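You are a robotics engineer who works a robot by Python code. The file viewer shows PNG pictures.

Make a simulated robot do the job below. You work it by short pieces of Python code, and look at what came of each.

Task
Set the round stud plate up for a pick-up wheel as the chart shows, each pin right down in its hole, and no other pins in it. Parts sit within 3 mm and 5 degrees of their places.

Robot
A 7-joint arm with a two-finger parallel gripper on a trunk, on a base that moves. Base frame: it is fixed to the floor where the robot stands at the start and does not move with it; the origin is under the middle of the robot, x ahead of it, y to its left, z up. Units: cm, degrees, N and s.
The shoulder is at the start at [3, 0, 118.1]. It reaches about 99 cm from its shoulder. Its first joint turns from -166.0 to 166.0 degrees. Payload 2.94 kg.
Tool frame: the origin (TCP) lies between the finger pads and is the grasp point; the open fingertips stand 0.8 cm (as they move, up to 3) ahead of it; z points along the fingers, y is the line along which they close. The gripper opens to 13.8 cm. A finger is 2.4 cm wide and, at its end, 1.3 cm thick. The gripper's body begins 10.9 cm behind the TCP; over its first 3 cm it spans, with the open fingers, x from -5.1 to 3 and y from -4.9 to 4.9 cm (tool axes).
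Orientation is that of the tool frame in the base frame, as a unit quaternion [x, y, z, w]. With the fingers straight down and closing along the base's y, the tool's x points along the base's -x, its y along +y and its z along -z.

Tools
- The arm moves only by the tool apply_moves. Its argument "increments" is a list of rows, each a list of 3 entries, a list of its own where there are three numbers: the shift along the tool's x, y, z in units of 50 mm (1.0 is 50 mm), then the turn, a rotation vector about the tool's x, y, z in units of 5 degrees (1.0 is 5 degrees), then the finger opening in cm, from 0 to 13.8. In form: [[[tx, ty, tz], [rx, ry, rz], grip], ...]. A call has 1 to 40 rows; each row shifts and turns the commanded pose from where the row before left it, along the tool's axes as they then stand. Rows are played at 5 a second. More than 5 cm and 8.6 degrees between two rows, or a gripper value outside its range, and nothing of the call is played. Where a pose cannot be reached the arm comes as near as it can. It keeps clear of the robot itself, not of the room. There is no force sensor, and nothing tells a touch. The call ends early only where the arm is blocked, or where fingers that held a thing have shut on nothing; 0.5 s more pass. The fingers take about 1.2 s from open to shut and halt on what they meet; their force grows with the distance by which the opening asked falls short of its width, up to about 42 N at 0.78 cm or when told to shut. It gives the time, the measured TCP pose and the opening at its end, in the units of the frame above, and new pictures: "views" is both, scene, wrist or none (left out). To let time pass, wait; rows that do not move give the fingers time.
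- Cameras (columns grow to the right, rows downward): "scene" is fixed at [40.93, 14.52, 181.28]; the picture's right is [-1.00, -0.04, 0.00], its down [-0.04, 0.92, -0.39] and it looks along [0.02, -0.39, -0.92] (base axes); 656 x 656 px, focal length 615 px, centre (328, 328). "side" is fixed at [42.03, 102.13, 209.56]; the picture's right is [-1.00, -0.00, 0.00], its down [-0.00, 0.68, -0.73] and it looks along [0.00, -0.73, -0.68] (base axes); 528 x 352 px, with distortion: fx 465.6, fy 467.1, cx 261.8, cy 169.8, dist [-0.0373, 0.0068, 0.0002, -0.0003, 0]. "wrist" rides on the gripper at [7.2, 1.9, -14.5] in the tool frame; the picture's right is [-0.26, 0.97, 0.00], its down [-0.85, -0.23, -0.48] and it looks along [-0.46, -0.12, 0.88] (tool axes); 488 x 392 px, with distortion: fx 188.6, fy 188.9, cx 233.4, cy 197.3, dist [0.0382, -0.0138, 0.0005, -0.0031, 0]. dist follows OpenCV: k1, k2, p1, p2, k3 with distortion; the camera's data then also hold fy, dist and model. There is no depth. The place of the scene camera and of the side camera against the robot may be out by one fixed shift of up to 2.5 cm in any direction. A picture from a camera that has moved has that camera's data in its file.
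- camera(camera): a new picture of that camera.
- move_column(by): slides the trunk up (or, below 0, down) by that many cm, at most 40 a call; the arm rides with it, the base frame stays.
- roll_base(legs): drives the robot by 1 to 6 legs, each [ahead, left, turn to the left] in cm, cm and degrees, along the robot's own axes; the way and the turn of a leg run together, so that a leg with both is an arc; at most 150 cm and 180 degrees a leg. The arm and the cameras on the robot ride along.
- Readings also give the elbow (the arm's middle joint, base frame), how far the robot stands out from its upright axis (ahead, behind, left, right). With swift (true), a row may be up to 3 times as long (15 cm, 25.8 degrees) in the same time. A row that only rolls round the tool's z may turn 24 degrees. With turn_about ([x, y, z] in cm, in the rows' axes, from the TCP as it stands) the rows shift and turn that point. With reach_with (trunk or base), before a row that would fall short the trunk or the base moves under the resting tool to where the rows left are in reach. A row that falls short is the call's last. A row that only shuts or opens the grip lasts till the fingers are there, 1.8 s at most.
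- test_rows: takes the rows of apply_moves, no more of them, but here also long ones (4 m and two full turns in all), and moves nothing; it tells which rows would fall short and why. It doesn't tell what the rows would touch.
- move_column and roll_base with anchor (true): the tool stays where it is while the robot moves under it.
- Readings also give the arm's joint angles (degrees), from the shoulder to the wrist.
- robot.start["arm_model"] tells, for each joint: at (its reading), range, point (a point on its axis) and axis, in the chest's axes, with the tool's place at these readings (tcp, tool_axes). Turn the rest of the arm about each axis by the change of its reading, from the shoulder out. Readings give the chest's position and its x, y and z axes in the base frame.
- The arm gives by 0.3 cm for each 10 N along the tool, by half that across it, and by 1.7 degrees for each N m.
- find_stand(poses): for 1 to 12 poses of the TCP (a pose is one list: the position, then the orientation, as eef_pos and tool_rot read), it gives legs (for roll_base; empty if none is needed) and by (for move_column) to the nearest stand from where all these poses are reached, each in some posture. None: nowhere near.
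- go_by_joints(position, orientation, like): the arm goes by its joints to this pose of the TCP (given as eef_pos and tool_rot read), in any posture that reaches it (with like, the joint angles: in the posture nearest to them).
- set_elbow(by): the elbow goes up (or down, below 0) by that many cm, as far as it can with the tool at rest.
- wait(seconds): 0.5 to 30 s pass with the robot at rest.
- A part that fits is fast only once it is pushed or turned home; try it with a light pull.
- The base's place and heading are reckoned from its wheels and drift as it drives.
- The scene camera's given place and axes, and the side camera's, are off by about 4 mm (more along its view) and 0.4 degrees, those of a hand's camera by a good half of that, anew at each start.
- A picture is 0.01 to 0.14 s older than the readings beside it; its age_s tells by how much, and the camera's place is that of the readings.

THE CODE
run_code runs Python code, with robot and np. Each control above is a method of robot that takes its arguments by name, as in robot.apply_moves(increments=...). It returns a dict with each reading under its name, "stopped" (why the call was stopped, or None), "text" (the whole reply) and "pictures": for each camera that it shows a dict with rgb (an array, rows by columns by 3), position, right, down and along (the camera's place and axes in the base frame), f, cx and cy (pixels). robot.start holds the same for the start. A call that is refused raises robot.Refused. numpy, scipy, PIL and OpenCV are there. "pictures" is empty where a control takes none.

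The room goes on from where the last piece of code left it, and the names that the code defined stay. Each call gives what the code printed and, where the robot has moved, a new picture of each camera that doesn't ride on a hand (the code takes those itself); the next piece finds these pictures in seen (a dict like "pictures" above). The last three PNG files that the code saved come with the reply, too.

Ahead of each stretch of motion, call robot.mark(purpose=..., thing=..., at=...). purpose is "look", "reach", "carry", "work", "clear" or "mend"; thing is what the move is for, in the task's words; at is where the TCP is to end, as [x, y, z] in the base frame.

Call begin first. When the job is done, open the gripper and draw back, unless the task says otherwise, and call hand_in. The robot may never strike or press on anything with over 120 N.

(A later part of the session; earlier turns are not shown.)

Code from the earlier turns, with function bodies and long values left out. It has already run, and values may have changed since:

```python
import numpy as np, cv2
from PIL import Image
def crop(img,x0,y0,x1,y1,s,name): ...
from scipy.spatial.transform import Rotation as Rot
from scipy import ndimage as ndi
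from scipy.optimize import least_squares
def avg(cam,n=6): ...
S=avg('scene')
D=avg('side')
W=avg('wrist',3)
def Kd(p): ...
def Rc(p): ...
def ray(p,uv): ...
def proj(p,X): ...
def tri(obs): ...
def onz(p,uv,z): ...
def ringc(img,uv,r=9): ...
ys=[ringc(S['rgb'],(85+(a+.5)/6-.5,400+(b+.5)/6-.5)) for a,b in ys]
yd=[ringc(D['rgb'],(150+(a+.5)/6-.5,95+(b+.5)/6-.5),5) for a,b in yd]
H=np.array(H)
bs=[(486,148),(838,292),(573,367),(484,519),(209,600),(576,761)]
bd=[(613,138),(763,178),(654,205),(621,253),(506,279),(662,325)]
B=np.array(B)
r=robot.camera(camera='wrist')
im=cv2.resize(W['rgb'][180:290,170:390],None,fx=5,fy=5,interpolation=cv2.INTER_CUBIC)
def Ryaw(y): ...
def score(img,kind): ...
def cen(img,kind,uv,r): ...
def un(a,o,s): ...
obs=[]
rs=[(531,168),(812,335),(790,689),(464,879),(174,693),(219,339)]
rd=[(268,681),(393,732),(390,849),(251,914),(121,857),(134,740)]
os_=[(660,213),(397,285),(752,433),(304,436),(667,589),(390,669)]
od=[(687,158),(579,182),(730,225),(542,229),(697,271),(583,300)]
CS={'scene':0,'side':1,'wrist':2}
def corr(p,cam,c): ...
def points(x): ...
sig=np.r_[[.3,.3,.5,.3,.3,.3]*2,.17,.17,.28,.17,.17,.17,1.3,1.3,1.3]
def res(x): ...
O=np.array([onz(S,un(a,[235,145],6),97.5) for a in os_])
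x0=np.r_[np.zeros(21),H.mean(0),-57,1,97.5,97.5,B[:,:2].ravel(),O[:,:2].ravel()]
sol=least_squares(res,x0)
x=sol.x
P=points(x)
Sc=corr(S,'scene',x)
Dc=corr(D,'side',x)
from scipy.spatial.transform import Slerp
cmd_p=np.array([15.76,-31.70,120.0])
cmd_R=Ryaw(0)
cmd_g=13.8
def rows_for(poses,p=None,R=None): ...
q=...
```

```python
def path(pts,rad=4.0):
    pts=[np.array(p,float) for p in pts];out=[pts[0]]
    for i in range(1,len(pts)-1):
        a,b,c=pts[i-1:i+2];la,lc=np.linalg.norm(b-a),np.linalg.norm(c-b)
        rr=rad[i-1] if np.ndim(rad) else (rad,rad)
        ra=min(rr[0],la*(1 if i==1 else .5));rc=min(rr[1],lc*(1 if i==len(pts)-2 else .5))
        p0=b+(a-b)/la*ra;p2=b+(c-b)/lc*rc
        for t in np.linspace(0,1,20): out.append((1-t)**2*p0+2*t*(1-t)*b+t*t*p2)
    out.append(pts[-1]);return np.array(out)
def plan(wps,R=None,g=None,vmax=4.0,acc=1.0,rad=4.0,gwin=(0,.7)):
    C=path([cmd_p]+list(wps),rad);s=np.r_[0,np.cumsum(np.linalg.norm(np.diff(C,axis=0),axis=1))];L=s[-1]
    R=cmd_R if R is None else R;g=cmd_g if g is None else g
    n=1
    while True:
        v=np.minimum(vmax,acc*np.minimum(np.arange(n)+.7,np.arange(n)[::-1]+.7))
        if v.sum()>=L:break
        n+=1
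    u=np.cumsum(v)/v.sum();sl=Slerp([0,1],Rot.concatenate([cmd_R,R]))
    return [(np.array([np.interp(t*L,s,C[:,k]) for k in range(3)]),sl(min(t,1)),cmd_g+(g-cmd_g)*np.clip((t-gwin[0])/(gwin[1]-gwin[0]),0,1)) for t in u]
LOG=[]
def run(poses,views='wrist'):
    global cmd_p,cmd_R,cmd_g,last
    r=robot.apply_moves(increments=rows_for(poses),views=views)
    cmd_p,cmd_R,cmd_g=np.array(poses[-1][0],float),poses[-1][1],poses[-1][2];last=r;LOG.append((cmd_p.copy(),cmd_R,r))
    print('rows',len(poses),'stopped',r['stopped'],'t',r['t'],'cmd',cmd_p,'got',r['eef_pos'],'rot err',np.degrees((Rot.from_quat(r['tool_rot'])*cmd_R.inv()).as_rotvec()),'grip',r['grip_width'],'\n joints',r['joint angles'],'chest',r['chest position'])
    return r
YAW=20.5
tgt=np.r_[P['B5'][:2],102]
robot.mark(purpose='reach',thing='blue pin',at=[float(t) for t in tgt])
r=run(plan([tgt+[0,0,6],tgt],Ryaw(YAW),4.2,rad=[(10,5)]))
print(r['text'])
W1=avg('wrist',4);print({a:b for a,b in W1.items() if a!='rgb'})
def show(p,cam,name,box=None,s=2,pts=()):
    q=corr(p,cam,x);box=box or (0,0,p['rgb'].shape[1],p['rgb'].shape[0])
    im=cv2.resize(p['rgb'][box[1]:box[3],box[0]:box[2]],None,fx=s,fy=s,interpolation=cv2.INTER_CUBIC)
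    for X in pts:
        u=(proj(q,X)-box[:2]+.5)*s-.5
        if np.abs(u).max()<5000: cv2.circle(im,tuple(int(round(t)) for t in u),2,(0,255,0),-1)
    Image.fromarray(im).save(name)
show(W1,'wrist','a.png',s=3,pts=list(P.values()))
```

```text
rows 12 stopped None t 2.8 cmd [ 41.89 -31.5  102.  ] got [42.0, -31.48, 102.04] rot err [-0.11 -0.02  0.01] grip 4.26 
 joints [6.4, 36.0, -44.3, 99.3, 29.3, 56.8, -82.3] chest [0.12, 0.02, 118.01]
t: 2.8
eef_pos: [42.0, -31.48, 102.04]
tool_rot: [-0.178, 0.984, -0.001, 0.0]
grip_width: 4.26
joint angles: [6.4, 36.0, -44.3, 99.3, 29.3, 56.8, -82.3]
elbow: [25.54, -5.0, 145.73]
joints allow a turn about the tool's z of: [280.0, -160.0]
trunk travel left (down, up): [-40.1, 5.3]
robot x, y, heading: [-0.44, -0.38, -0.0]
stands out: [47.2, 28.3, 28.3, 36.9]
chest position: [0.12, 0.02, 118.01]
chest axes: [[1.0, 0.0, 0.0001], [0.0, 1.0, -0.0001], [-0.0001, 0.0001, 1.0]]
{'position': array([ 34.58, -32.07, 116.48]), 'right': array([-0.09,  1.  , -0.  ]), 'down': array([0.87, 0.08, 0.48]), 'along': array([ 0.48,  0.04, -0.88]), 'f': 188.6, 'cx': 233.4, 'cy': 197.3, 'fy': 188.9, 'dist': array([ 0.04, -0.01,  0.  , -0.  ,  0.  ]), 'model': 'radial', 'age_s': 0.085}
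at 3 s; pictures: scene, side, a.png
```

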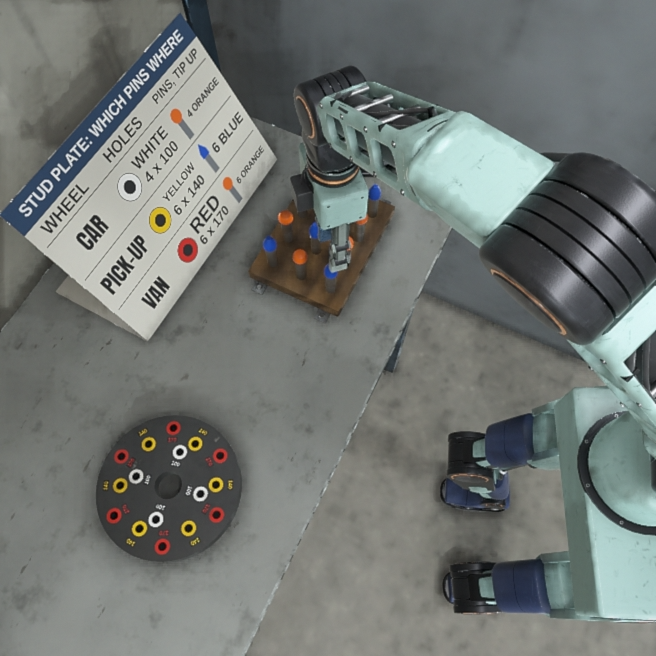

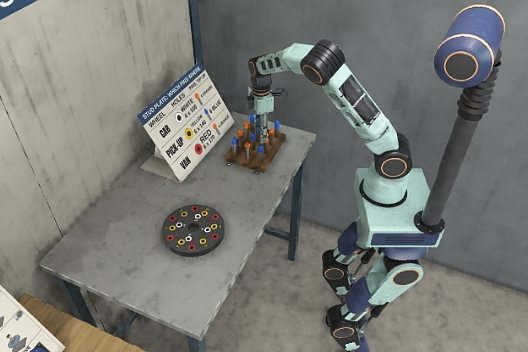

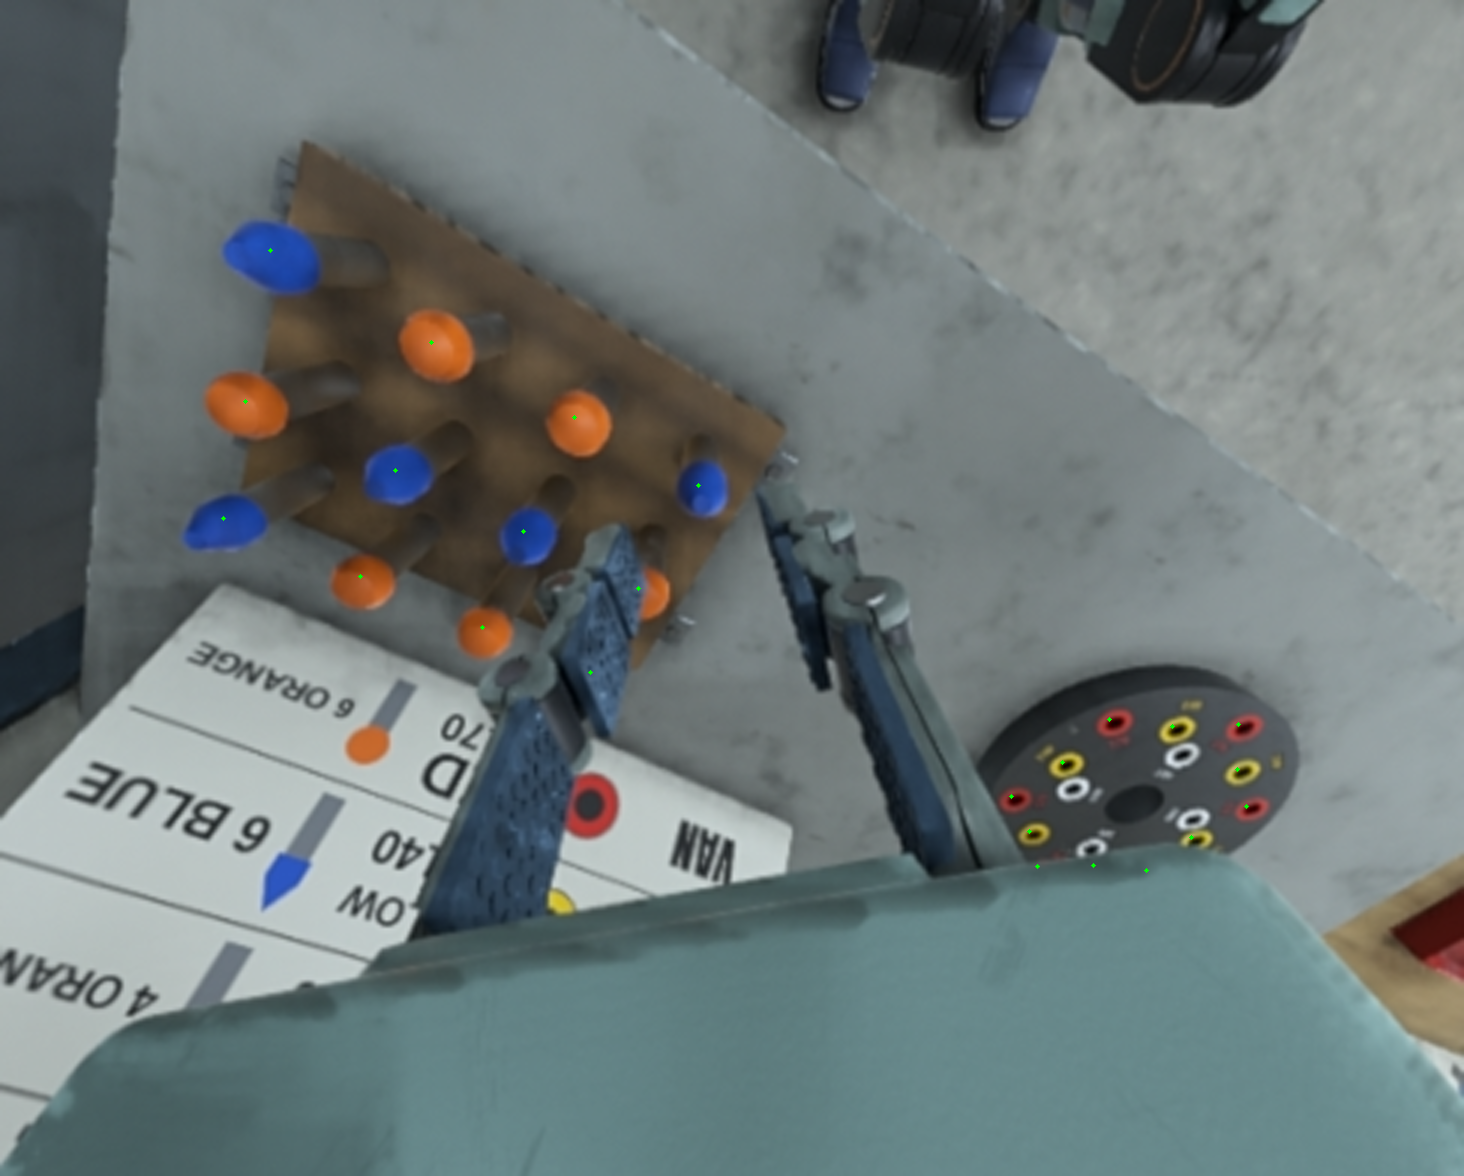

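```python
def addobs(p,names,sg=None):
    q=corr(p,'wrist',x)
    for n in names:
        uv=proj(q,P[n]);d=(P[n]-q['position'])@q['along'];rr=188.6/d*{'Y':1.5,'R':1.35,'B':2.0,'O':1.7}[n[0]]
        c=cen(p['rgb'],n[0].lower(),uv,rr)
        if c is None: print('miss',n);continue
        print(n,c-uv,end='; ');obs.append((p,'wrist',n,c,sg or {'Y':.25,'R':.3,'B':.7,'O':.4}[n[0]]))
    print()
def solve():
    global x,P,sol,Sc,Dc
    sol=least_squares(res,x);x=sol.x;P=points(x);Sc=corr(S,'scene',x);Dc=corr(D,'side',x)
    print('cost',sol.cost,len(sol.fun));print('wrist',x[12:18],'shift',x[18:21],'plate',x[21:28]);print('sd',np.sqrt(np.diag(np.linalg.inv(sol.jac.T@sol.jac)))[12:30])
addobs(W1,'B0 B1 B2 B3 B5 O0 O1 O2 O3 O4 Y0 Y1 Y2 Y3 R0 R1 R2 R3'.split());solve()
for k in sorted(P):print(k,P[k])
show(W1,'wrist','a.png',(150,135,320,270),7)
S1=avg('scene',4);D1=avg('side',4)
crop(S1['rgb'],295,190,385,300,9,'b.png');crop(D1['rgb'],235,85,295,165,12,'c.png')
```

```text
B0 [0.74 2.11]; B1 [0.99 2.07]; B2 [0.88 1.6 ]; B3 [1.9  1.72]; B5 [2.46 1.23]; O0 [0.62 1.54]; O1 [1.43 2.28]; O2 [2.02 1.16]; O3 [1.27 1.82]; O4 [2.23 2.36]; Y0 [1.59 0.73]; Y1 [1.51 0.93]; Y2 [1.7  1.03]; Y3 [1.77 1.01]; R0 [1.28 1.07]; R1 [1.69 1.12]; R2 [1.77 0.94]; R3 [1.71 1.17]; 
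cost 22.3717812452406 184
wrist [ 0.15 -0.2  -0.37 -0.26  0.25 -0.04] shift [-1.13  1.06 -1.22] plate [ 64.06   2.23  88.02 -56.95   1.    94.14  94.26]
sd [0.15 0.15 0.25 0.09 0.1  0.12 0.38 0.39 0.47 0.13 0.16 0.26 0.13 0.   0.28 0.28 0.19 0.21]
B0 [ 45.17 -50.62  94.14]
B1 [ 35.08 -46.17  94.14]
B2 [ 42.3  -43.32  94.14]
B3 [ 44.49 -38.32  94.14]
B4 [ 51.75 -35.47  94.14]
B5 [ 41.67 -31.01  94.14]
O0 [ 40.13 -48.32  94.26]
O1 [ 47.34 -45.49  94.26]
O2 [ 37.28 -41.12  94.26]
O3 [ 49.52 -40.48  94.26]
O4 [ 39.5  -36.07  94.26]
O5 [ 46.74 -33.29  94.26]
R0 [64.51 -6.25 88.02]
R1 [56.93 -2.4  88.02]
R2 [56.48  6.09 88.02]
R3 [63.6  10.72 88.02]
R4 [71.18  6.87 88.02]
R5 [71.63 -1.62 88.02]
Y0 [67.88 -3.64 88.02]
Y1 [60.88 -4.01 88.02]
Y2 [57.06  1.86 88.02]
Y3 [60.24  8.1  88.02]
Y4 [67.23  8.48 88.02]
Y5 [71.05  2.61 88.02]
at 3 s; pictures: a.png, b.png, c.png
```

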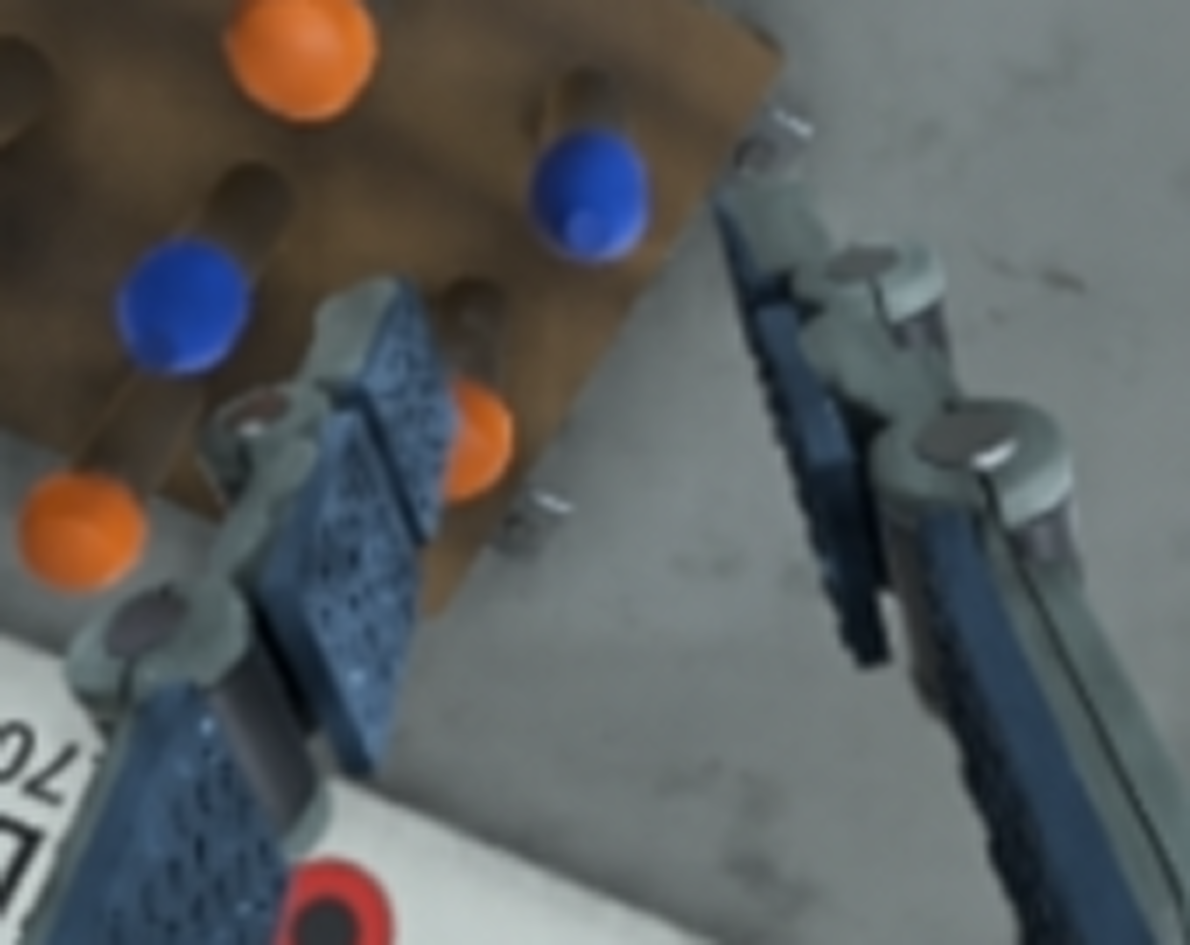

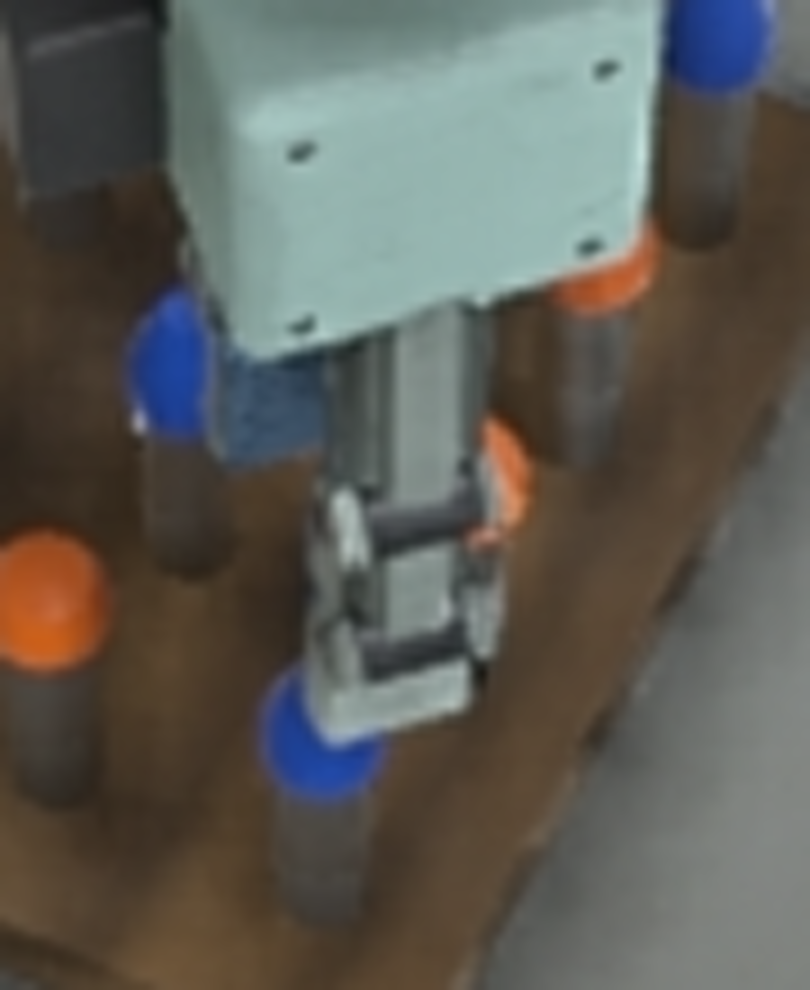

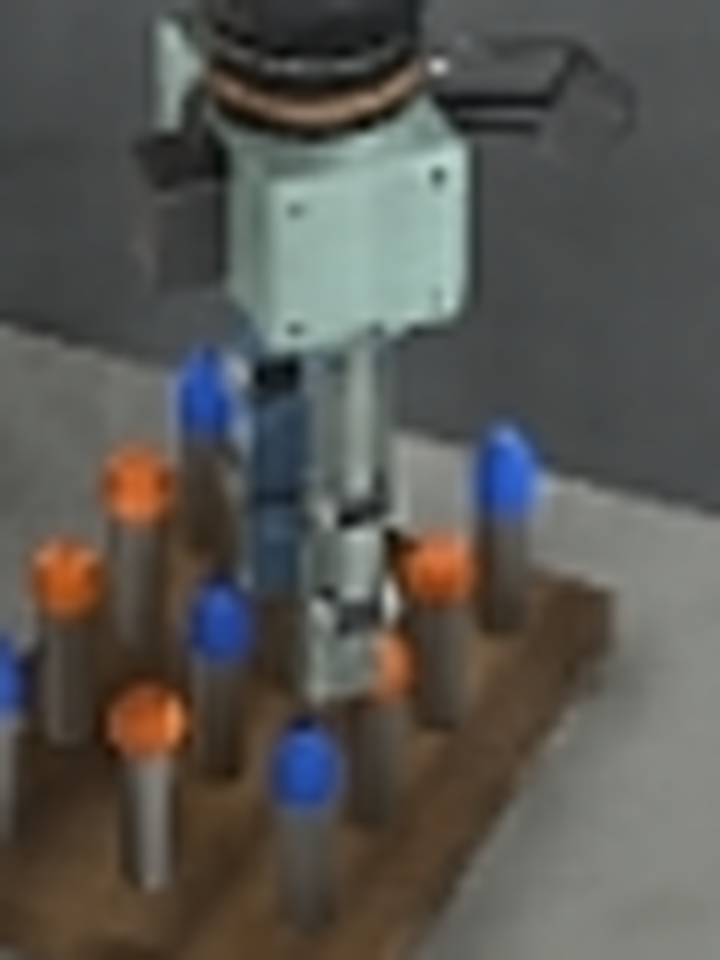

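```python
def toolcam(p,r):
    q=corr(p,'wrist',x);R=Rot.from_quat(r['tool_rot']).inv();t=dict(q)
    t['position']=R.apply(q['position']-np.array(r['eef_pos']))
    for k in ('right','down','along'):t[k]=R.apply(q[k])
    return t
R_=Rot.from_quat(last['tool_rot']).inv()
print('nominal',R_.apply(W1['position']-np.array(last['eef_pos'])), Rot.from_quat(robot.start['tool_rot']).inv().apply(W['position']-np.array(robot.start['eef_pos'])))
T=toolcam(W1,last);print(T['position'])
def ony(p,uv,y):
    r=ray(p,uv); return p['position']+r*(y-p['position'][1])/r[1]
def onx(p,uv,y):
    r=ray(p,uv); return p['position']+r*(y-p['position'][0])/r[0]
for a in [(412,287),(458,415),(365,388),(432,542),(300,600),(378,772)]:
    print(a,ony(T,un(a,[150,135],7),-2.13))
for a,xx in [((412,287),1.2),((300,600),1.2),((378,772),-1.2),((712,200),1.2),((812,465),1.2),((860,665),-1.2)]:
    print(a,onx(T,un(a,[150,135],7),xx))
box=(150,135,320,270);s=7
im=cv2.resize(W1['rgb'][box[1]:box[3],box[0]:box[2]],None,fx=s,fy=s,interpolation=cv2.INTER_CUBIC)
im=(255*(im/255.)**.7).astype(np.uint8)
def line(im,q,pts,box,s,col=(0,255,0),closed=True):
    u=(proj(q,np.array(pts,float))-box[:2]+.5)*s-.5
    cv2.polylines(im,[np.round(u*16).astype(np.int32)],closed,col,1,cv2.LINE_AA,4)
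for y in (-2.13,2.13): line(im,T,[[1.2,y,3],[-1.2,y,3],[-1.2,y,-3],[1.2,y,-3]],box,s)
Image.fromarray(im).save('a.png')
Rt=Rot.from_quat(last['tool_rot']);pt=np.array(last['eef_pos'])
for p_,q,box,s,n in [(S1,Sc,(295,190,385,300),9,'b.png'),(D1,Dc,(235,85,295,165),12,'c.png')]:
    im=cv2.resize(p_['rgb'][box[1]:box[3],box[0]:box[2]],None,fx=s,fy=s,interpolation=cv2.INTER_CUBIC)
    for y in (-2.13,2.13): line(im,q,pt+Rt.apply([[1.2,y,3],[-1.2,y,3],[-1.2,y,-3],[1.2,y,-3]]),box,s)
    Image.fromarray(im).save(n)
```

```text
nominal [  7.16   2.02 -14.44] [  7.09   1.91 -14.46]
[  7.47   2.26 -14.67]
(412, 287) [ 0.81 -2.13  3.83]
(458, 415) [-1.44 -2.13  3.86]
(365, 388) [ 1.19 -2.13 -0.27]
(432, 542) [-1.32 -2.13  0.03]
(300, 600) [ 1.15 -2.13 -4.58]
(378, 772) [-1.04 -2.13 -4.58]
(412, 287) [ 1.2  -1.88  2.76]
(300, 600) [ 1.2  -2.09 -4.67]
(378, 772) [-1.2  -2.21 -4.39]
(712, 200) [1.2  2.5  3.18]
(812, 465) [ 1.2   2.74 -4.37]
(860, 665) [-1.2   2.79 -4.32]
at 3 s; pictures: a.png, b.png, c.png
```

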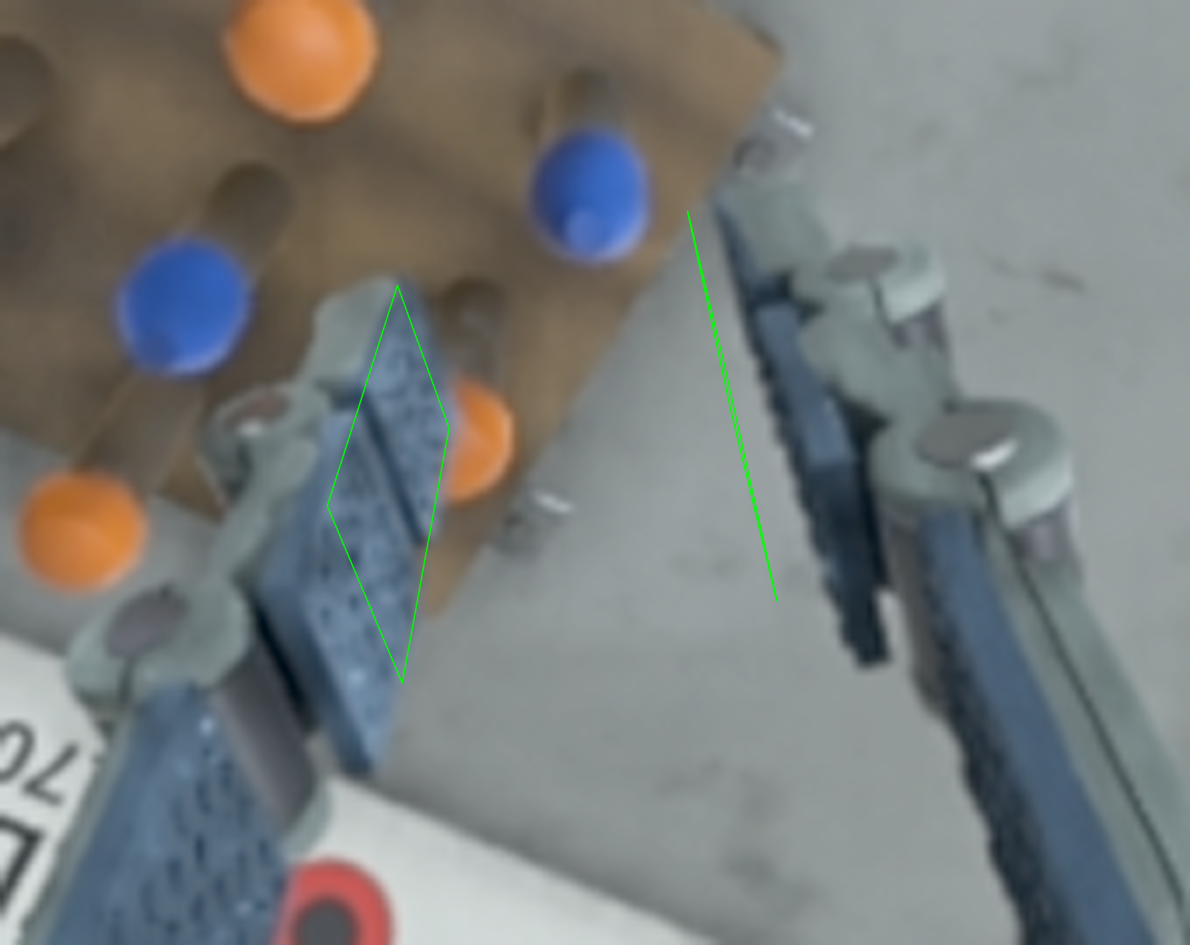

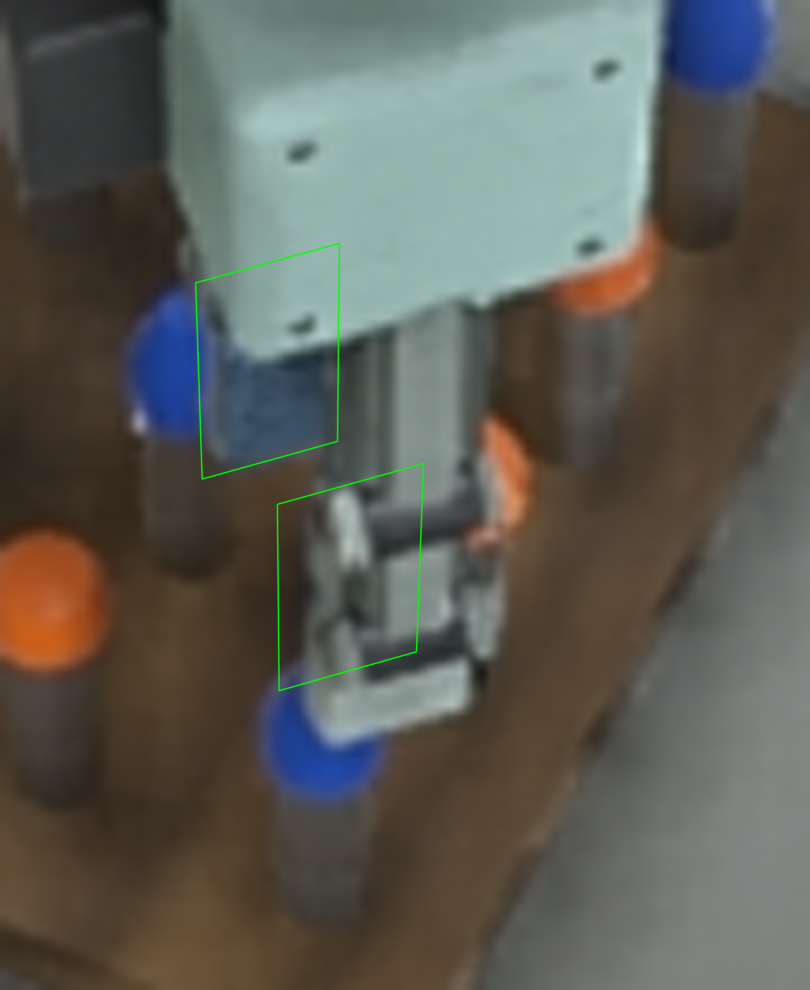

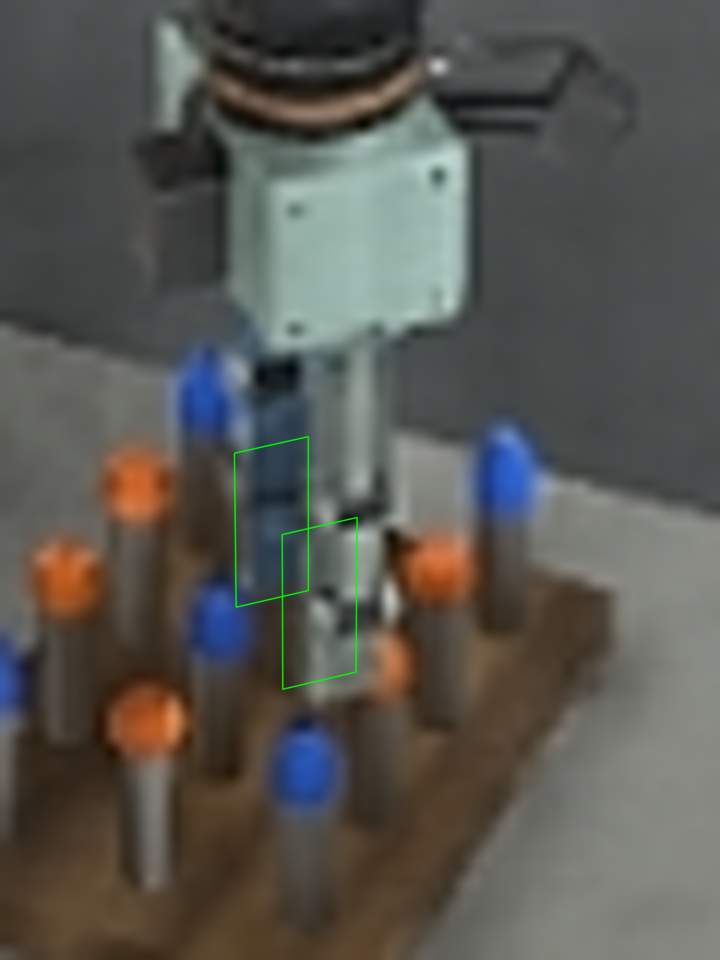

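```python
G0=dict(g=(2.13,.08),w=(1.15,.1),zt=(2.9,.1),z1=(0,1),gm=(2.3,.3),wm=(1.15,.1),zm=(-4.4,1),xj=(1.25,.2),yj=(3.2,1),zj=(0,1),xk=(1.3,.2),yk=(3.2,1),zk=(-4,1),xs=(2.3,1),ys=(4.9,.15),zs1=(-17,2),zs2=(-11.5,2),wo=(1.1,.15),yo=(3.3,.2))
GK=list(G0)
poses_={id(W):0,id(W1):1};TP=[robot.start,LOG[0][2]]
gob=[]
def ga(p,cam,k,a,o,s,expr,sg): gob.append((p,cam,k,un(a,o,s),compile(expr,'','eval'),sg,expr))
for a,e in [((412,287),'w,-g,zt'),((458,415),'-w,-g,zt'),((365,388),'w,-g,z1'),((432,542),'-w,-g,z1'),((300,600),'wm,-gm,zm'),((378,772),'-wm,-gm,zm'),((712,200),'w,g,zt'),((812,465),'wm,gm,zm'),((860,665),'-wm,gm,zm'),((258,410),'xj,-yj,zj'),((862,265),'xj,yj,zj'),((147,622),'xk,-yk,zk'),((968,438),'xk,yk,zk')]:
    ga(W1,'wrist',1,a,[150,135],7,e,.5 if 'x' in e else .9)
for a,e in [((227,467),'-w,-g,zt'),((335,745),'-wo,yo,zt'),((470,712),'wo,yo,zt')]: ga(S,'scene',1,a,[295,190],9,e,.8)
E=['-xs,ys,zs1','xs,ys,zs1','-xs,ys,zs2','xs,ys,zs2']
for a,e in zip([(353,380),(542,386),(283,510),(458,517)],E): ga(S,'scene',0,a,[510,0],4,e,.4)
for a,e in zip([(301,152),(606,69),(302,325),(590,246)],E): ga(S,'scene',1,a,[295,190],9,e,.4)
for a,e in zip([(227,427),(333,427),(213,523),(321,523)],E): ga(D,'side',0,a,[310,0],8,e,.4)
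for a,e in zip([(295,208),(438,175),(295,329),(437,297)],E): ga(D,'side',1,a,[235,85],12,e,.4)
NG=len(GK)
x=np.r_[x[:52],[G0[k][0] for k in GK],np.zeros(12)]
def fproj(p,X):
    Xc=(np.asarray(X,float).reshape(-1,3)-p['position'])@np.array([p['right'],p['down'],p['along']]).T
    a,b=Xc[:,0]/Xc[:,2],Xc[:,1]/Xc[:,2];k1,k2,p1,p2,k3=p.get('dist',np.zeros(5));r2=a*a+b*b;f=1+k1*r2+k2*r2*r2
    u=np.c_[(a*f+2*p1*a*b+p2*(r2+2*a*a))*p['f']+p['cx'],(b*f+p1*(r2+2*b*b)+2*p2*a*b)*p.get('fy',p['f'])+p['cy']]
    return u[0] if np.ndim(X)==1 else u
def res(x,verbose=False):
    P=points(x);g=dict(zip(GK,x[52:52+NG]));dp=x[52+NG:].reshape(-1,6)
    out=[x[:21]/sig,[(x[25]-1)/.002],[(g[k]-G0[k][0])/G0[k][1] for k in GK],(dp/[.05,.05,.05,.06,.06,.06]).ravel()];cache={}
    def cam_(p,cam):
        if id(p) not in cache:
            c=x[:21].copy()
            if cam=='wrist': c[12:18]+=dp[poses_[id(p)]]
            cache[id(p)]=corr(p,cam,c)
        return cache[id(p)]
    for p,cam,n,uv,s in obs: out.append((fproj(cam_(p,cam),P[n])-uv)/s)
    for p,cam,k,uv,e,s,ex in gob:
        X=np.array(TP[k]['eef_pos'])+TR[k]@np.array(eval(e,{},g));out.append((fproj(cam_(p,cam),X)-uv)/s)
        if verbose: print(cam,k,ex,out[-1]*s)
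    return np.concatenate(out)
TR=[Rot.from_quat(t['tool_rot']).as_matrix() for t in TP]
solve();res(x,True);print(dict(zip(GK,x[52:52+NG].round(2))),x[52+NG:])
for k in sorted(P):
    if k[0] in 'BY':print(k,P[k])
```

```text
cost 31.66914906270483 279
wrist [-0.02 -0.02  0.15 -0.21  0.17 -0.  ] shift [-0.64  1.22 -1.59] plate [ 64.55   1.99  87.5  -57.03   1.    93.71  93.82]
sd [0.06 0.08 0.14 0.11 0.1  0.1  0.3  0.29 0.39 0.07 0.06 0.16 0.12 0.   0.17 0.16 0.1  0.12]
wrist 1 w,-g,zt [-0.64 -0.9 ]
wrist 1 -w,-g,zt [-0.2   0.36]
wrist 1 w,-g,z1 [1.34 0.16]
wrist 1 -w,-g,z1 [0.31 0.21]
wrist 1 wm,-gm,zm [-0.77 -1.22]
wrist 1 -wm,-gm,zm [-0.34 -0.29]
wrist 1 w,g,zt [0.56 0.22]
wrist 1 wm,gm,zm [0.17 0.99]
wrist 1 -wm,gm,zm [-0.64  0.43]
wrist 1 xj,-yj,zj [0.11 0.31]
wrist 1 xj,yj,zj [-0.06 -0.31]
wrist 1 xk,-yk,zk [0.07 0.36]
wrist 1 xk,yk,zk [-0.1  -0.35]
scene 1 -w,-g,zt [0.27 0.1 ]
scene 1 -wo,yo,zt [-0.45  0.35]
scene 1 wo,yo,zt [-0.79 -0.18]
scene 0 -xs,ys,zs1 [0.04 0.12]
scene 0 xs,ys,zs1 [-0.15  0.17]
scene 0 -xs,ys,zs2 [0.  0.1]
scene 0 xs,ys,zs2 [ 0.22 -0.16]
scene 1 -xs,ys,zs1 [-0.05 -0.25]
scene 1 xs,ys,zs1 [-0.05 -0.26]
scene 1 -xs,ys,zs2 [-0.12  0.21]
scene 1 xs,ys,zs2 [0.05 0.09]
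side 0 -xs,ys,zs1 [-0.16 -0.18]
side 0 xs,ys,zs1 [ 0.12 -0.09]
side 0 -xs,ys,zs2 [ 0.12 -0.18]
side 0 xs,ys,zs2 [-0.11 -0.11]
side 1 -xs,ys,zs1 [ 0.2  -0.07]
side 1 xs,ys,zs1 [0.  0.2]
side 1 -xs,ys,zs2 [0.22 0.13]
side 1 xs,ys,zs2 [-0.11  0.28]
{'g': np.float64(2.19), 'w': np.float64(1.11), 'zt': np.float64(2.89), 'z1': np.float64(-0.47), 'gm': np.float64(2.38), 'wm': np.float64(1.1), 'zm': np.float64(-4.43), 'xj': np.float64(1.24), 'yj': np.float64(3.54), 'zj': np.float64(-0.61), 'xk': np.float64(1.24), 'yk': np.float64(3.66), 'zk': np.float64(-4.64), 'xs': np.float64(2.11), 'ys': np.float64(4.85), 'zs1': np.float64(-16.54), 'zs2': np.float64(-12.32), 'wo': np.float64(1.14), 'yo': np.float64(3.4)} [ 0.05  0.02 -0.02 -0.04  0.07 -0.02 -0.05 -0.02  0.02  0.01 -0.05  0.02]
B0 [ 45.56 -50.9   93.71]
B1 [ 35.45 -46.42  93.71]
B2 [ 42.69 -43.57  93.71]
B3 [ 44.9  -38.57  93.71]
B4 [ 52.17 -35.71  93.71]
B5 [ 42.08 -31.24  93.71]
Y0 [68.36 -3.88 87.5 ]
Y1 [61.36 -4.25 87.5 ]
Y2 [57.55  1.63 87.5 ]
Y3 [60.73  7.87 87.5 ]
Y4 [67.73  8.23 87.5 ]
Y5 [71.54  2.36 87.5 ]
at 3 s; pictures: none, as the robot has not moved
```

```python
from scipy.spatial import ConvexHull
def contour(img,kind,uv,r,s=8):
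    x0,y0=int(uv[0]-r-3),int(uv[1]-r-3);n=int(2*r+7)
    im=cv2.resize(img[y0:y0+n,x0:x0+n].astype(np.float32),None,fx=s,fy=s,interpolation=cv2.INTER_CUBIC)
    v=im[...,2]-im[...,0]*.5-im[...,1]*.5 if kind=='b' else im[...,0]-im[...,2]
    c=((np.array(uv)-[x0,y0]+.5)*s-.5).astype(int);top=np.median(v[c[1]-2*s:c[1]+2*s,c[0]-2*s:c[0]+2*s]);bg=np.percentile(v,30)
    lab,_=ndi.label(v>bg+(top-bg)*.45);m=(lab==lab[c[1],c[0]]).astype(np.uint8)
    cc=max(cv2.findContours(m,cv2.RETR_EXTERNAL,cv2.CHAIN_APPROX_NONE)[0],key=len)[:,0]
    return (cc+.5)/s-.5+[x0,y0]
dirs=np.c_[np.cos(np.linspace(0,2*np.pi,32,endpoint=False)),np.sin(np.linspace(0,2*np.pi,32,endpoint=False))]
W1c=corr(W1,'wrist',x)
sil=[]
for i in range(6):
    n='B%d'%i
    sil.append((Sc,i,(contour(S['rgb'],'b',proj(Sc,P[n]),12)@dirs.T).max(0)))
    sil.append((Dc,i,(contour(D['rgb'],'b',proj(Dc,P[n]),5)@dirs.T).max(0)))
    if i!=4: sil.append((W1c,i,(contour(W1['rgb'],'b',proj(W1c,P[n]),22)@dirs.T).max(0)))
def circ(c,r): return np.c_[c[0]+r*dirs[:,0],c[1]+r*dirs[:,1],np.full(32,c[2])]
def f(v):
    zs=np.linspace(v[0],v[1],8);o=[]
    for q,i,h in sil:
        c=P['B%d'%i][:2]+v[10+2*i:12+2*i]
        X=np.vstack([circ([*c,z],r) for z,r in zip(zs,v[2:10])]);o.append((fproj(q,X)@dirs.T).max(0)-h)
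    return np.r_[np.concatenate(o),np.diff(v[2:10],2)*3,v[10:]*3]
s_=least_squares(f,np.r_[92.6,95.5,.8,1,1.05,1,.85,.7,.55,.4,np.zeros(12)]);v=s_.x
print(np.std(s_.fun),np.linspace(v[0],v[1],8),v[2:10],v[10:]);PROF=(np.linspace(v[0],v[1],8),v[2:10].copy())
for p_,q,box,s,n in [(W1,W1c,(50,60,190,200),8,'a.png'),(S,Sc,(255,225,365,305),10,'b.png')]:
    im=cv2.resize(p_['rgb'][box[1]:box[3],box[0]:box[2]],None,fx=s,fy=s,interpolation=cv2.INTER_CUBIC);im=(255*(im/255.)**.65).astype(np.uint8)
    for i in (0,1,5,4):
        c=P['B%d'%i][:2]+v[10+2*i:12+2*i]
        for z,r_ in [(87.3,.8),(v[0],v[2]),(v[1],v[9])]: line(im,q,circ([*c,z],r_),box,s)
    Image.fromarray(im).save(n)
print('rack top',tri([(W1c,un((785,428),[0,0],3)),(Sc,un((626,995),[235,145],6)),(Dc,un((688,442),[150,95],6))]),tri([(W1c,un((305,141),[0,0],3)),(Sc,un((960,370),[235,145],6))]))
```

```text
0.30558404831715447 [92.68 93.07 93.46 93.85 94.24 94.63 95.01 95.4 ] [0.72 0.99 1.03 1.03 0.98 0.84 0.69 0.54] [-0.02  0.19  0.04  0.14  0.    0.11  0.01  0.1   0.02  0.1   0.02  0.07]
rack top (array([ 40.55, -27.22,  87.43]), [array([ 0.01, -0.63]), array([0.06, 0.35]), array([-0.26, -0.16])]) (array([ 31.56, -47.66,  88.14]), [array([-0.21, -0.65]), array([-0.33,  0.04])])
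at 3 s; pictures: a.png, b.png
```

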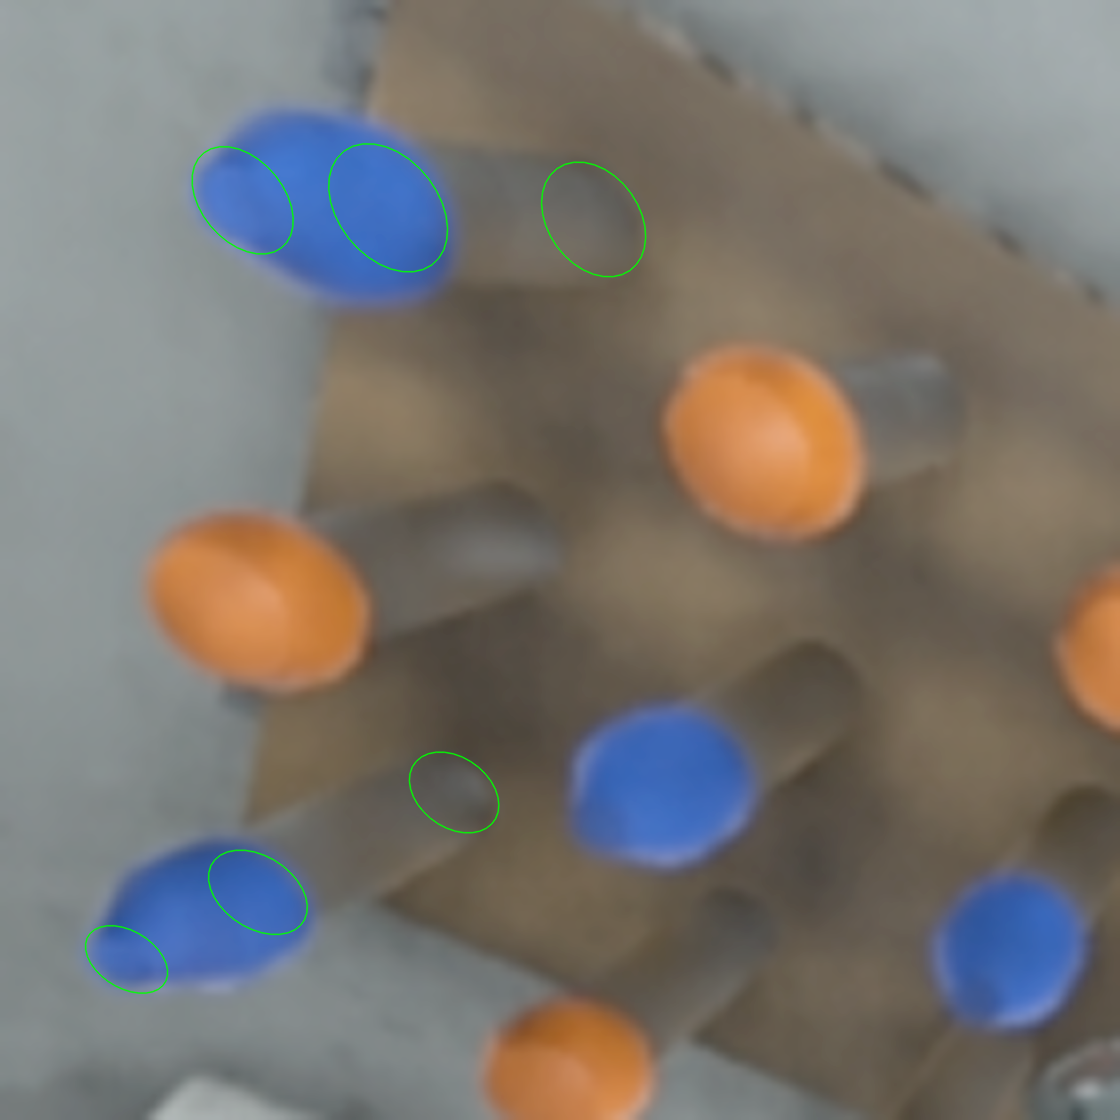

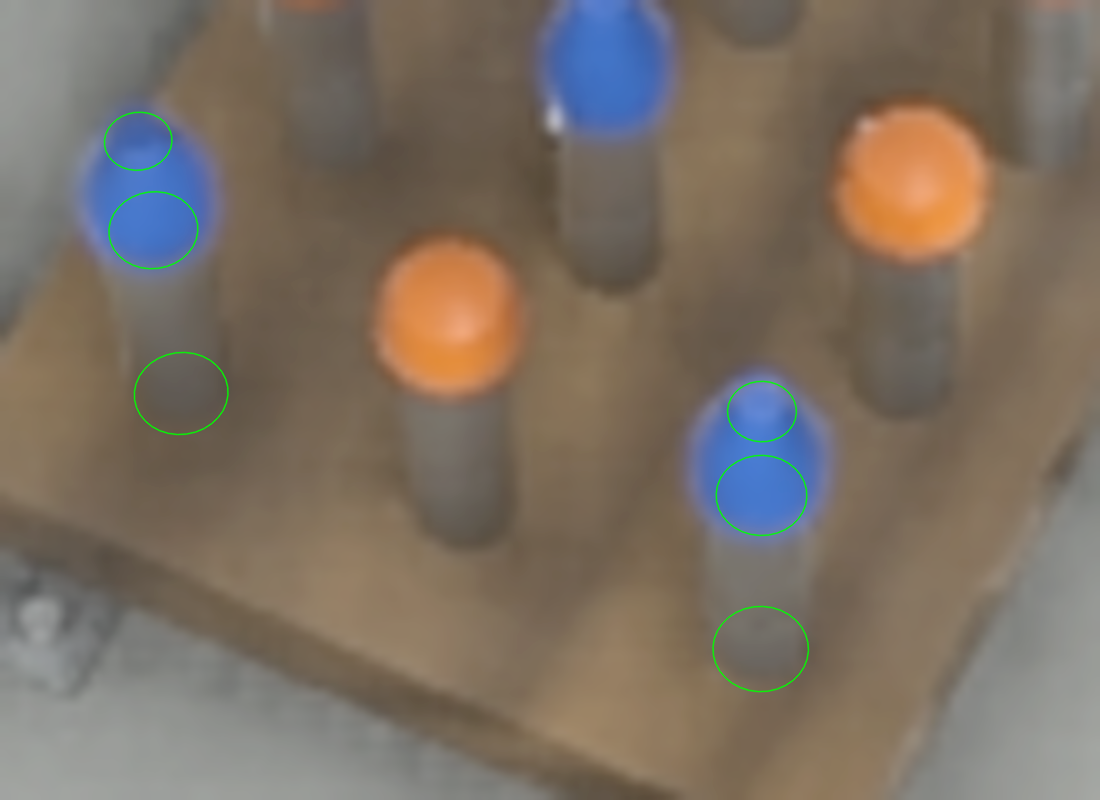

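```python
ZG=92.3
tgt=np.array([42.04,-31.19,ZG])
robot.mark(purpose='reach',thing='blue pin',at=[float(t) for t in tgt])
r=run(plan([tgt+[0,0,6],tgt],g=3.8,vmax=2.5,acc=.8,rad=2))
W2=avg('wrist',4)
show(W2,'wrist','a.png',s=3,pts=list(P.values()))
```

```text
rows 7 stopped None t 4.6 cmd [ 42.04 -31.19  92.3 ] got [41.98, -31.22, 92.22] rot err [-0.11 -0.02  0.01] grip 3.93 
 joints [10.5, 44.7, -37.8, 102.3, 37.0, 46.0, -87.5] chest [0.14, 0.01, 118.04]
at 5 s; pictures: scene, side, a.png
```

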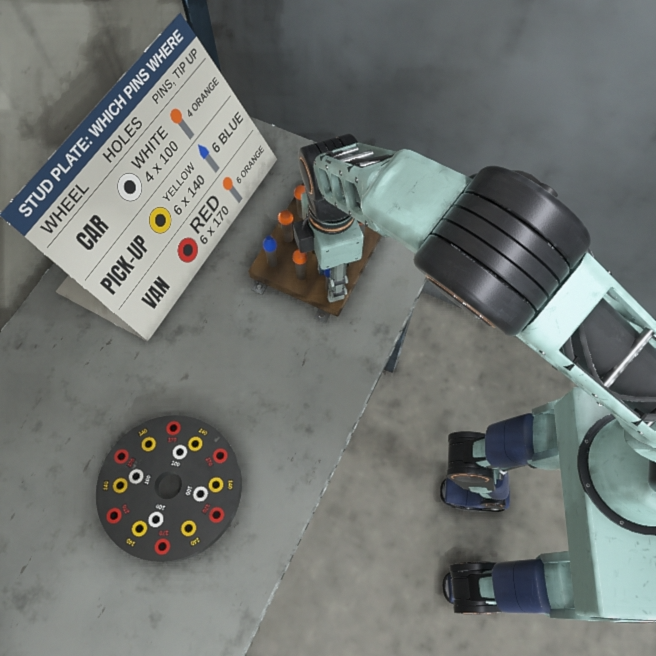

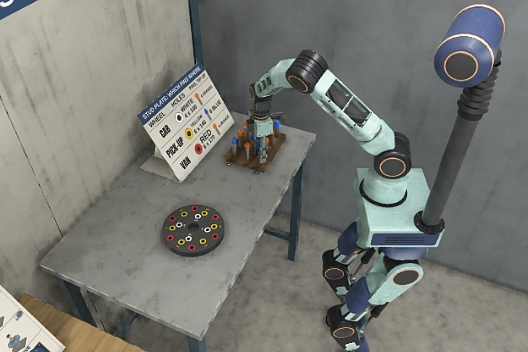

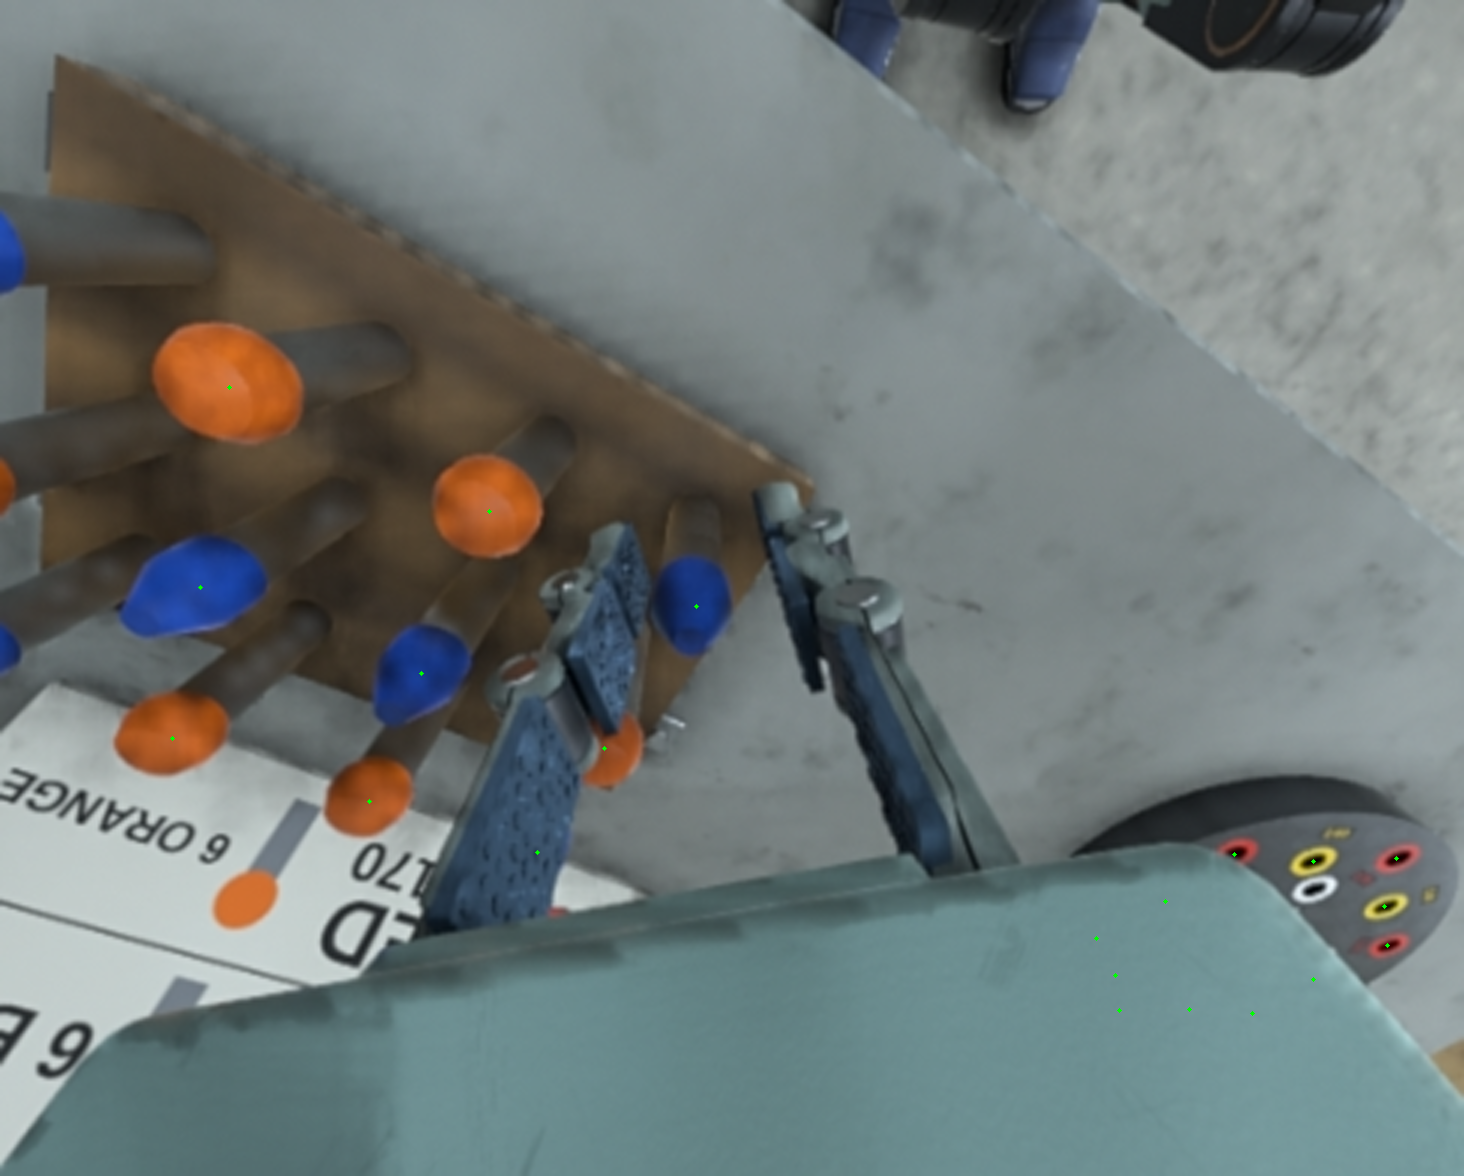

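```python
def addpic(p,names):
    global x
    poses_[id(p)]=len(poses_);x=np.r_[x,np.zeros(6)];addobs(p,names.split());solve()
addpic(W2,'B2 B3 B5 O1 O2 O3 O4 Y2 Y3 R2 R3')
for p,(cp,cR) in [(W,(np.array([15.76,-31.70,120.0]),Ryaw(0))),(W1,LOG[0][:2]),(W2,LOG[1][:2])]: print(cR.inv().apply(p['position']-cp))
def wc(p):
    c=x[:21].copy()
    if id(p) in poses_: c[12:18]+=x[52+NG:].reshape(-1,6)[poses_[id(p)]]
    return corr(p,'wrist',c)
print(x[52+NG:].reshape(-1,6))
sil=[]
for i in range(6):
    n='B%d'%i
    sil.append((Sc,i,(contour(S['rgb'],'b',proj(Sc,P[n]),12)@dirs.T).max(0)))
    sil.append((Dc,i,(contour(D['rgb'],'b',proj(Dc,P[n]),5)@dirs.T).max(0)))
    if i!=4: sil.append((wc(W1),i,(contour(W1['rgb'],'b',proj(wc(W1),P[n]),22)@dirs.T).max(0)))
    if i in(2,3,5): sil.append((wc(W2),i,(contour(W2['rgb'],'b',proj(wc(W2),P[n]),30)@dirs.T).max(0)))
def f(v):
    o=[]
    for q,i,h in sil:
        c=v[6+2*i:8+2*i]
        X=np.vstack([circ([*c,z],r) for z,r in [(v[0],v[3]),(v[1],v[3]),(v[2],v[4])]]);o.append((fproj(q,X)@dirs.T).max(0)+v[5]-h)
    return np.concatenate(o)
s_=least_squares(f,np.r_[93,94.1,95.6,1,.4,0,np.ravel([P['B%d'%i][:2] for i in range(6)])]);v=s_.x;print(np.std(s_.fun),v[:6]);BX=v[6:].reshape(6,2).copy();HEAD=v[:6].copy();print(BX)
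print('pin in tool',cmd_R.inv().apply(np.r_[BX[5],v[0]]-cmd_p))
```

```text
B2 [-2.34  0.34]; B3 [-0.76  0.11]; B5 [-0.18 -1.32]; O1 [-0.27 -1.57]; O2 [-0.68 -1.56]; O3 [ 0.84 -0.91]; O4 [-0.99 -1.73]; Y2 [ 0.09 -0.11]; Y3 [0.32 0.12]; R2 [-0.06  0.  ]; R3 [0.27 0.16]; 
cost 39.238225259020645 307
wrist [-0.    0.01  0.17 -0.16  0.13 -0.03] shift [-0.62  1.24 -1.62] plate [ 64.55   1.98  87.46 -57.03   1.    93.75  93.75]
sd [0.05 0.07 0.14 0.09 0.08 0.1  0.3  0.29 0.38 0.07 0.06 0.15 0.11 0.   0.16 0.15 0.09 0.11]
[  7.11   1.93 -14.48]
[  7.04   2.03 -14.48]
[  7.16   1.99 -14.36]
[[ 0.05  0.02 -0.02 -0.04  0.07 -0.02]
 [-0.06 -0.05  0.01  0.02 -0.04  0.04]
 [ 0.01  0.03  0.02  0.   -0.02 -0.03]]
0.39107378366081746 [92.86 94.04 95.31  0.97  0.45  0.13]
[[ 45.56 -50.91]
 [ 35.47 -46.47]
 [ 42.73 -43.6 ]
 [ 44.93 -38.57]
 [ 52.21 -35.74]
 [ 42.1  -31.26]]
pin in tool [-0.03 -0.09 -0.56]
at 5 s; pictures: none, as the robot has not moved
```

```python
robot.mark(purpose='reach',thing='blue pin',at=[float(t) for t in cmd_p])
r=run([(cmd_p,cmd_R,0.0)])
W3=avg('wrist',4)
show(W2,'wrist','a.png',(185,140,285,240),9);show(W3,'wrist','b.png',(185,140,285,240),9)
```

```text
rows 1 stopped None t 5.6 cmd [ 42.04 -31.19  92.3 ] got [41.98, -31.26, 92.22] rot err [-0.23 -0.04  0.01] grip 1.83 
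 joints [10.5, 44.7, -37.8, 102.3, 37.0, 45.9, -87.5] chest [0.13, 0.0, 118.04]
at 6 s; pictures: scene, side, a.png, b.png
```

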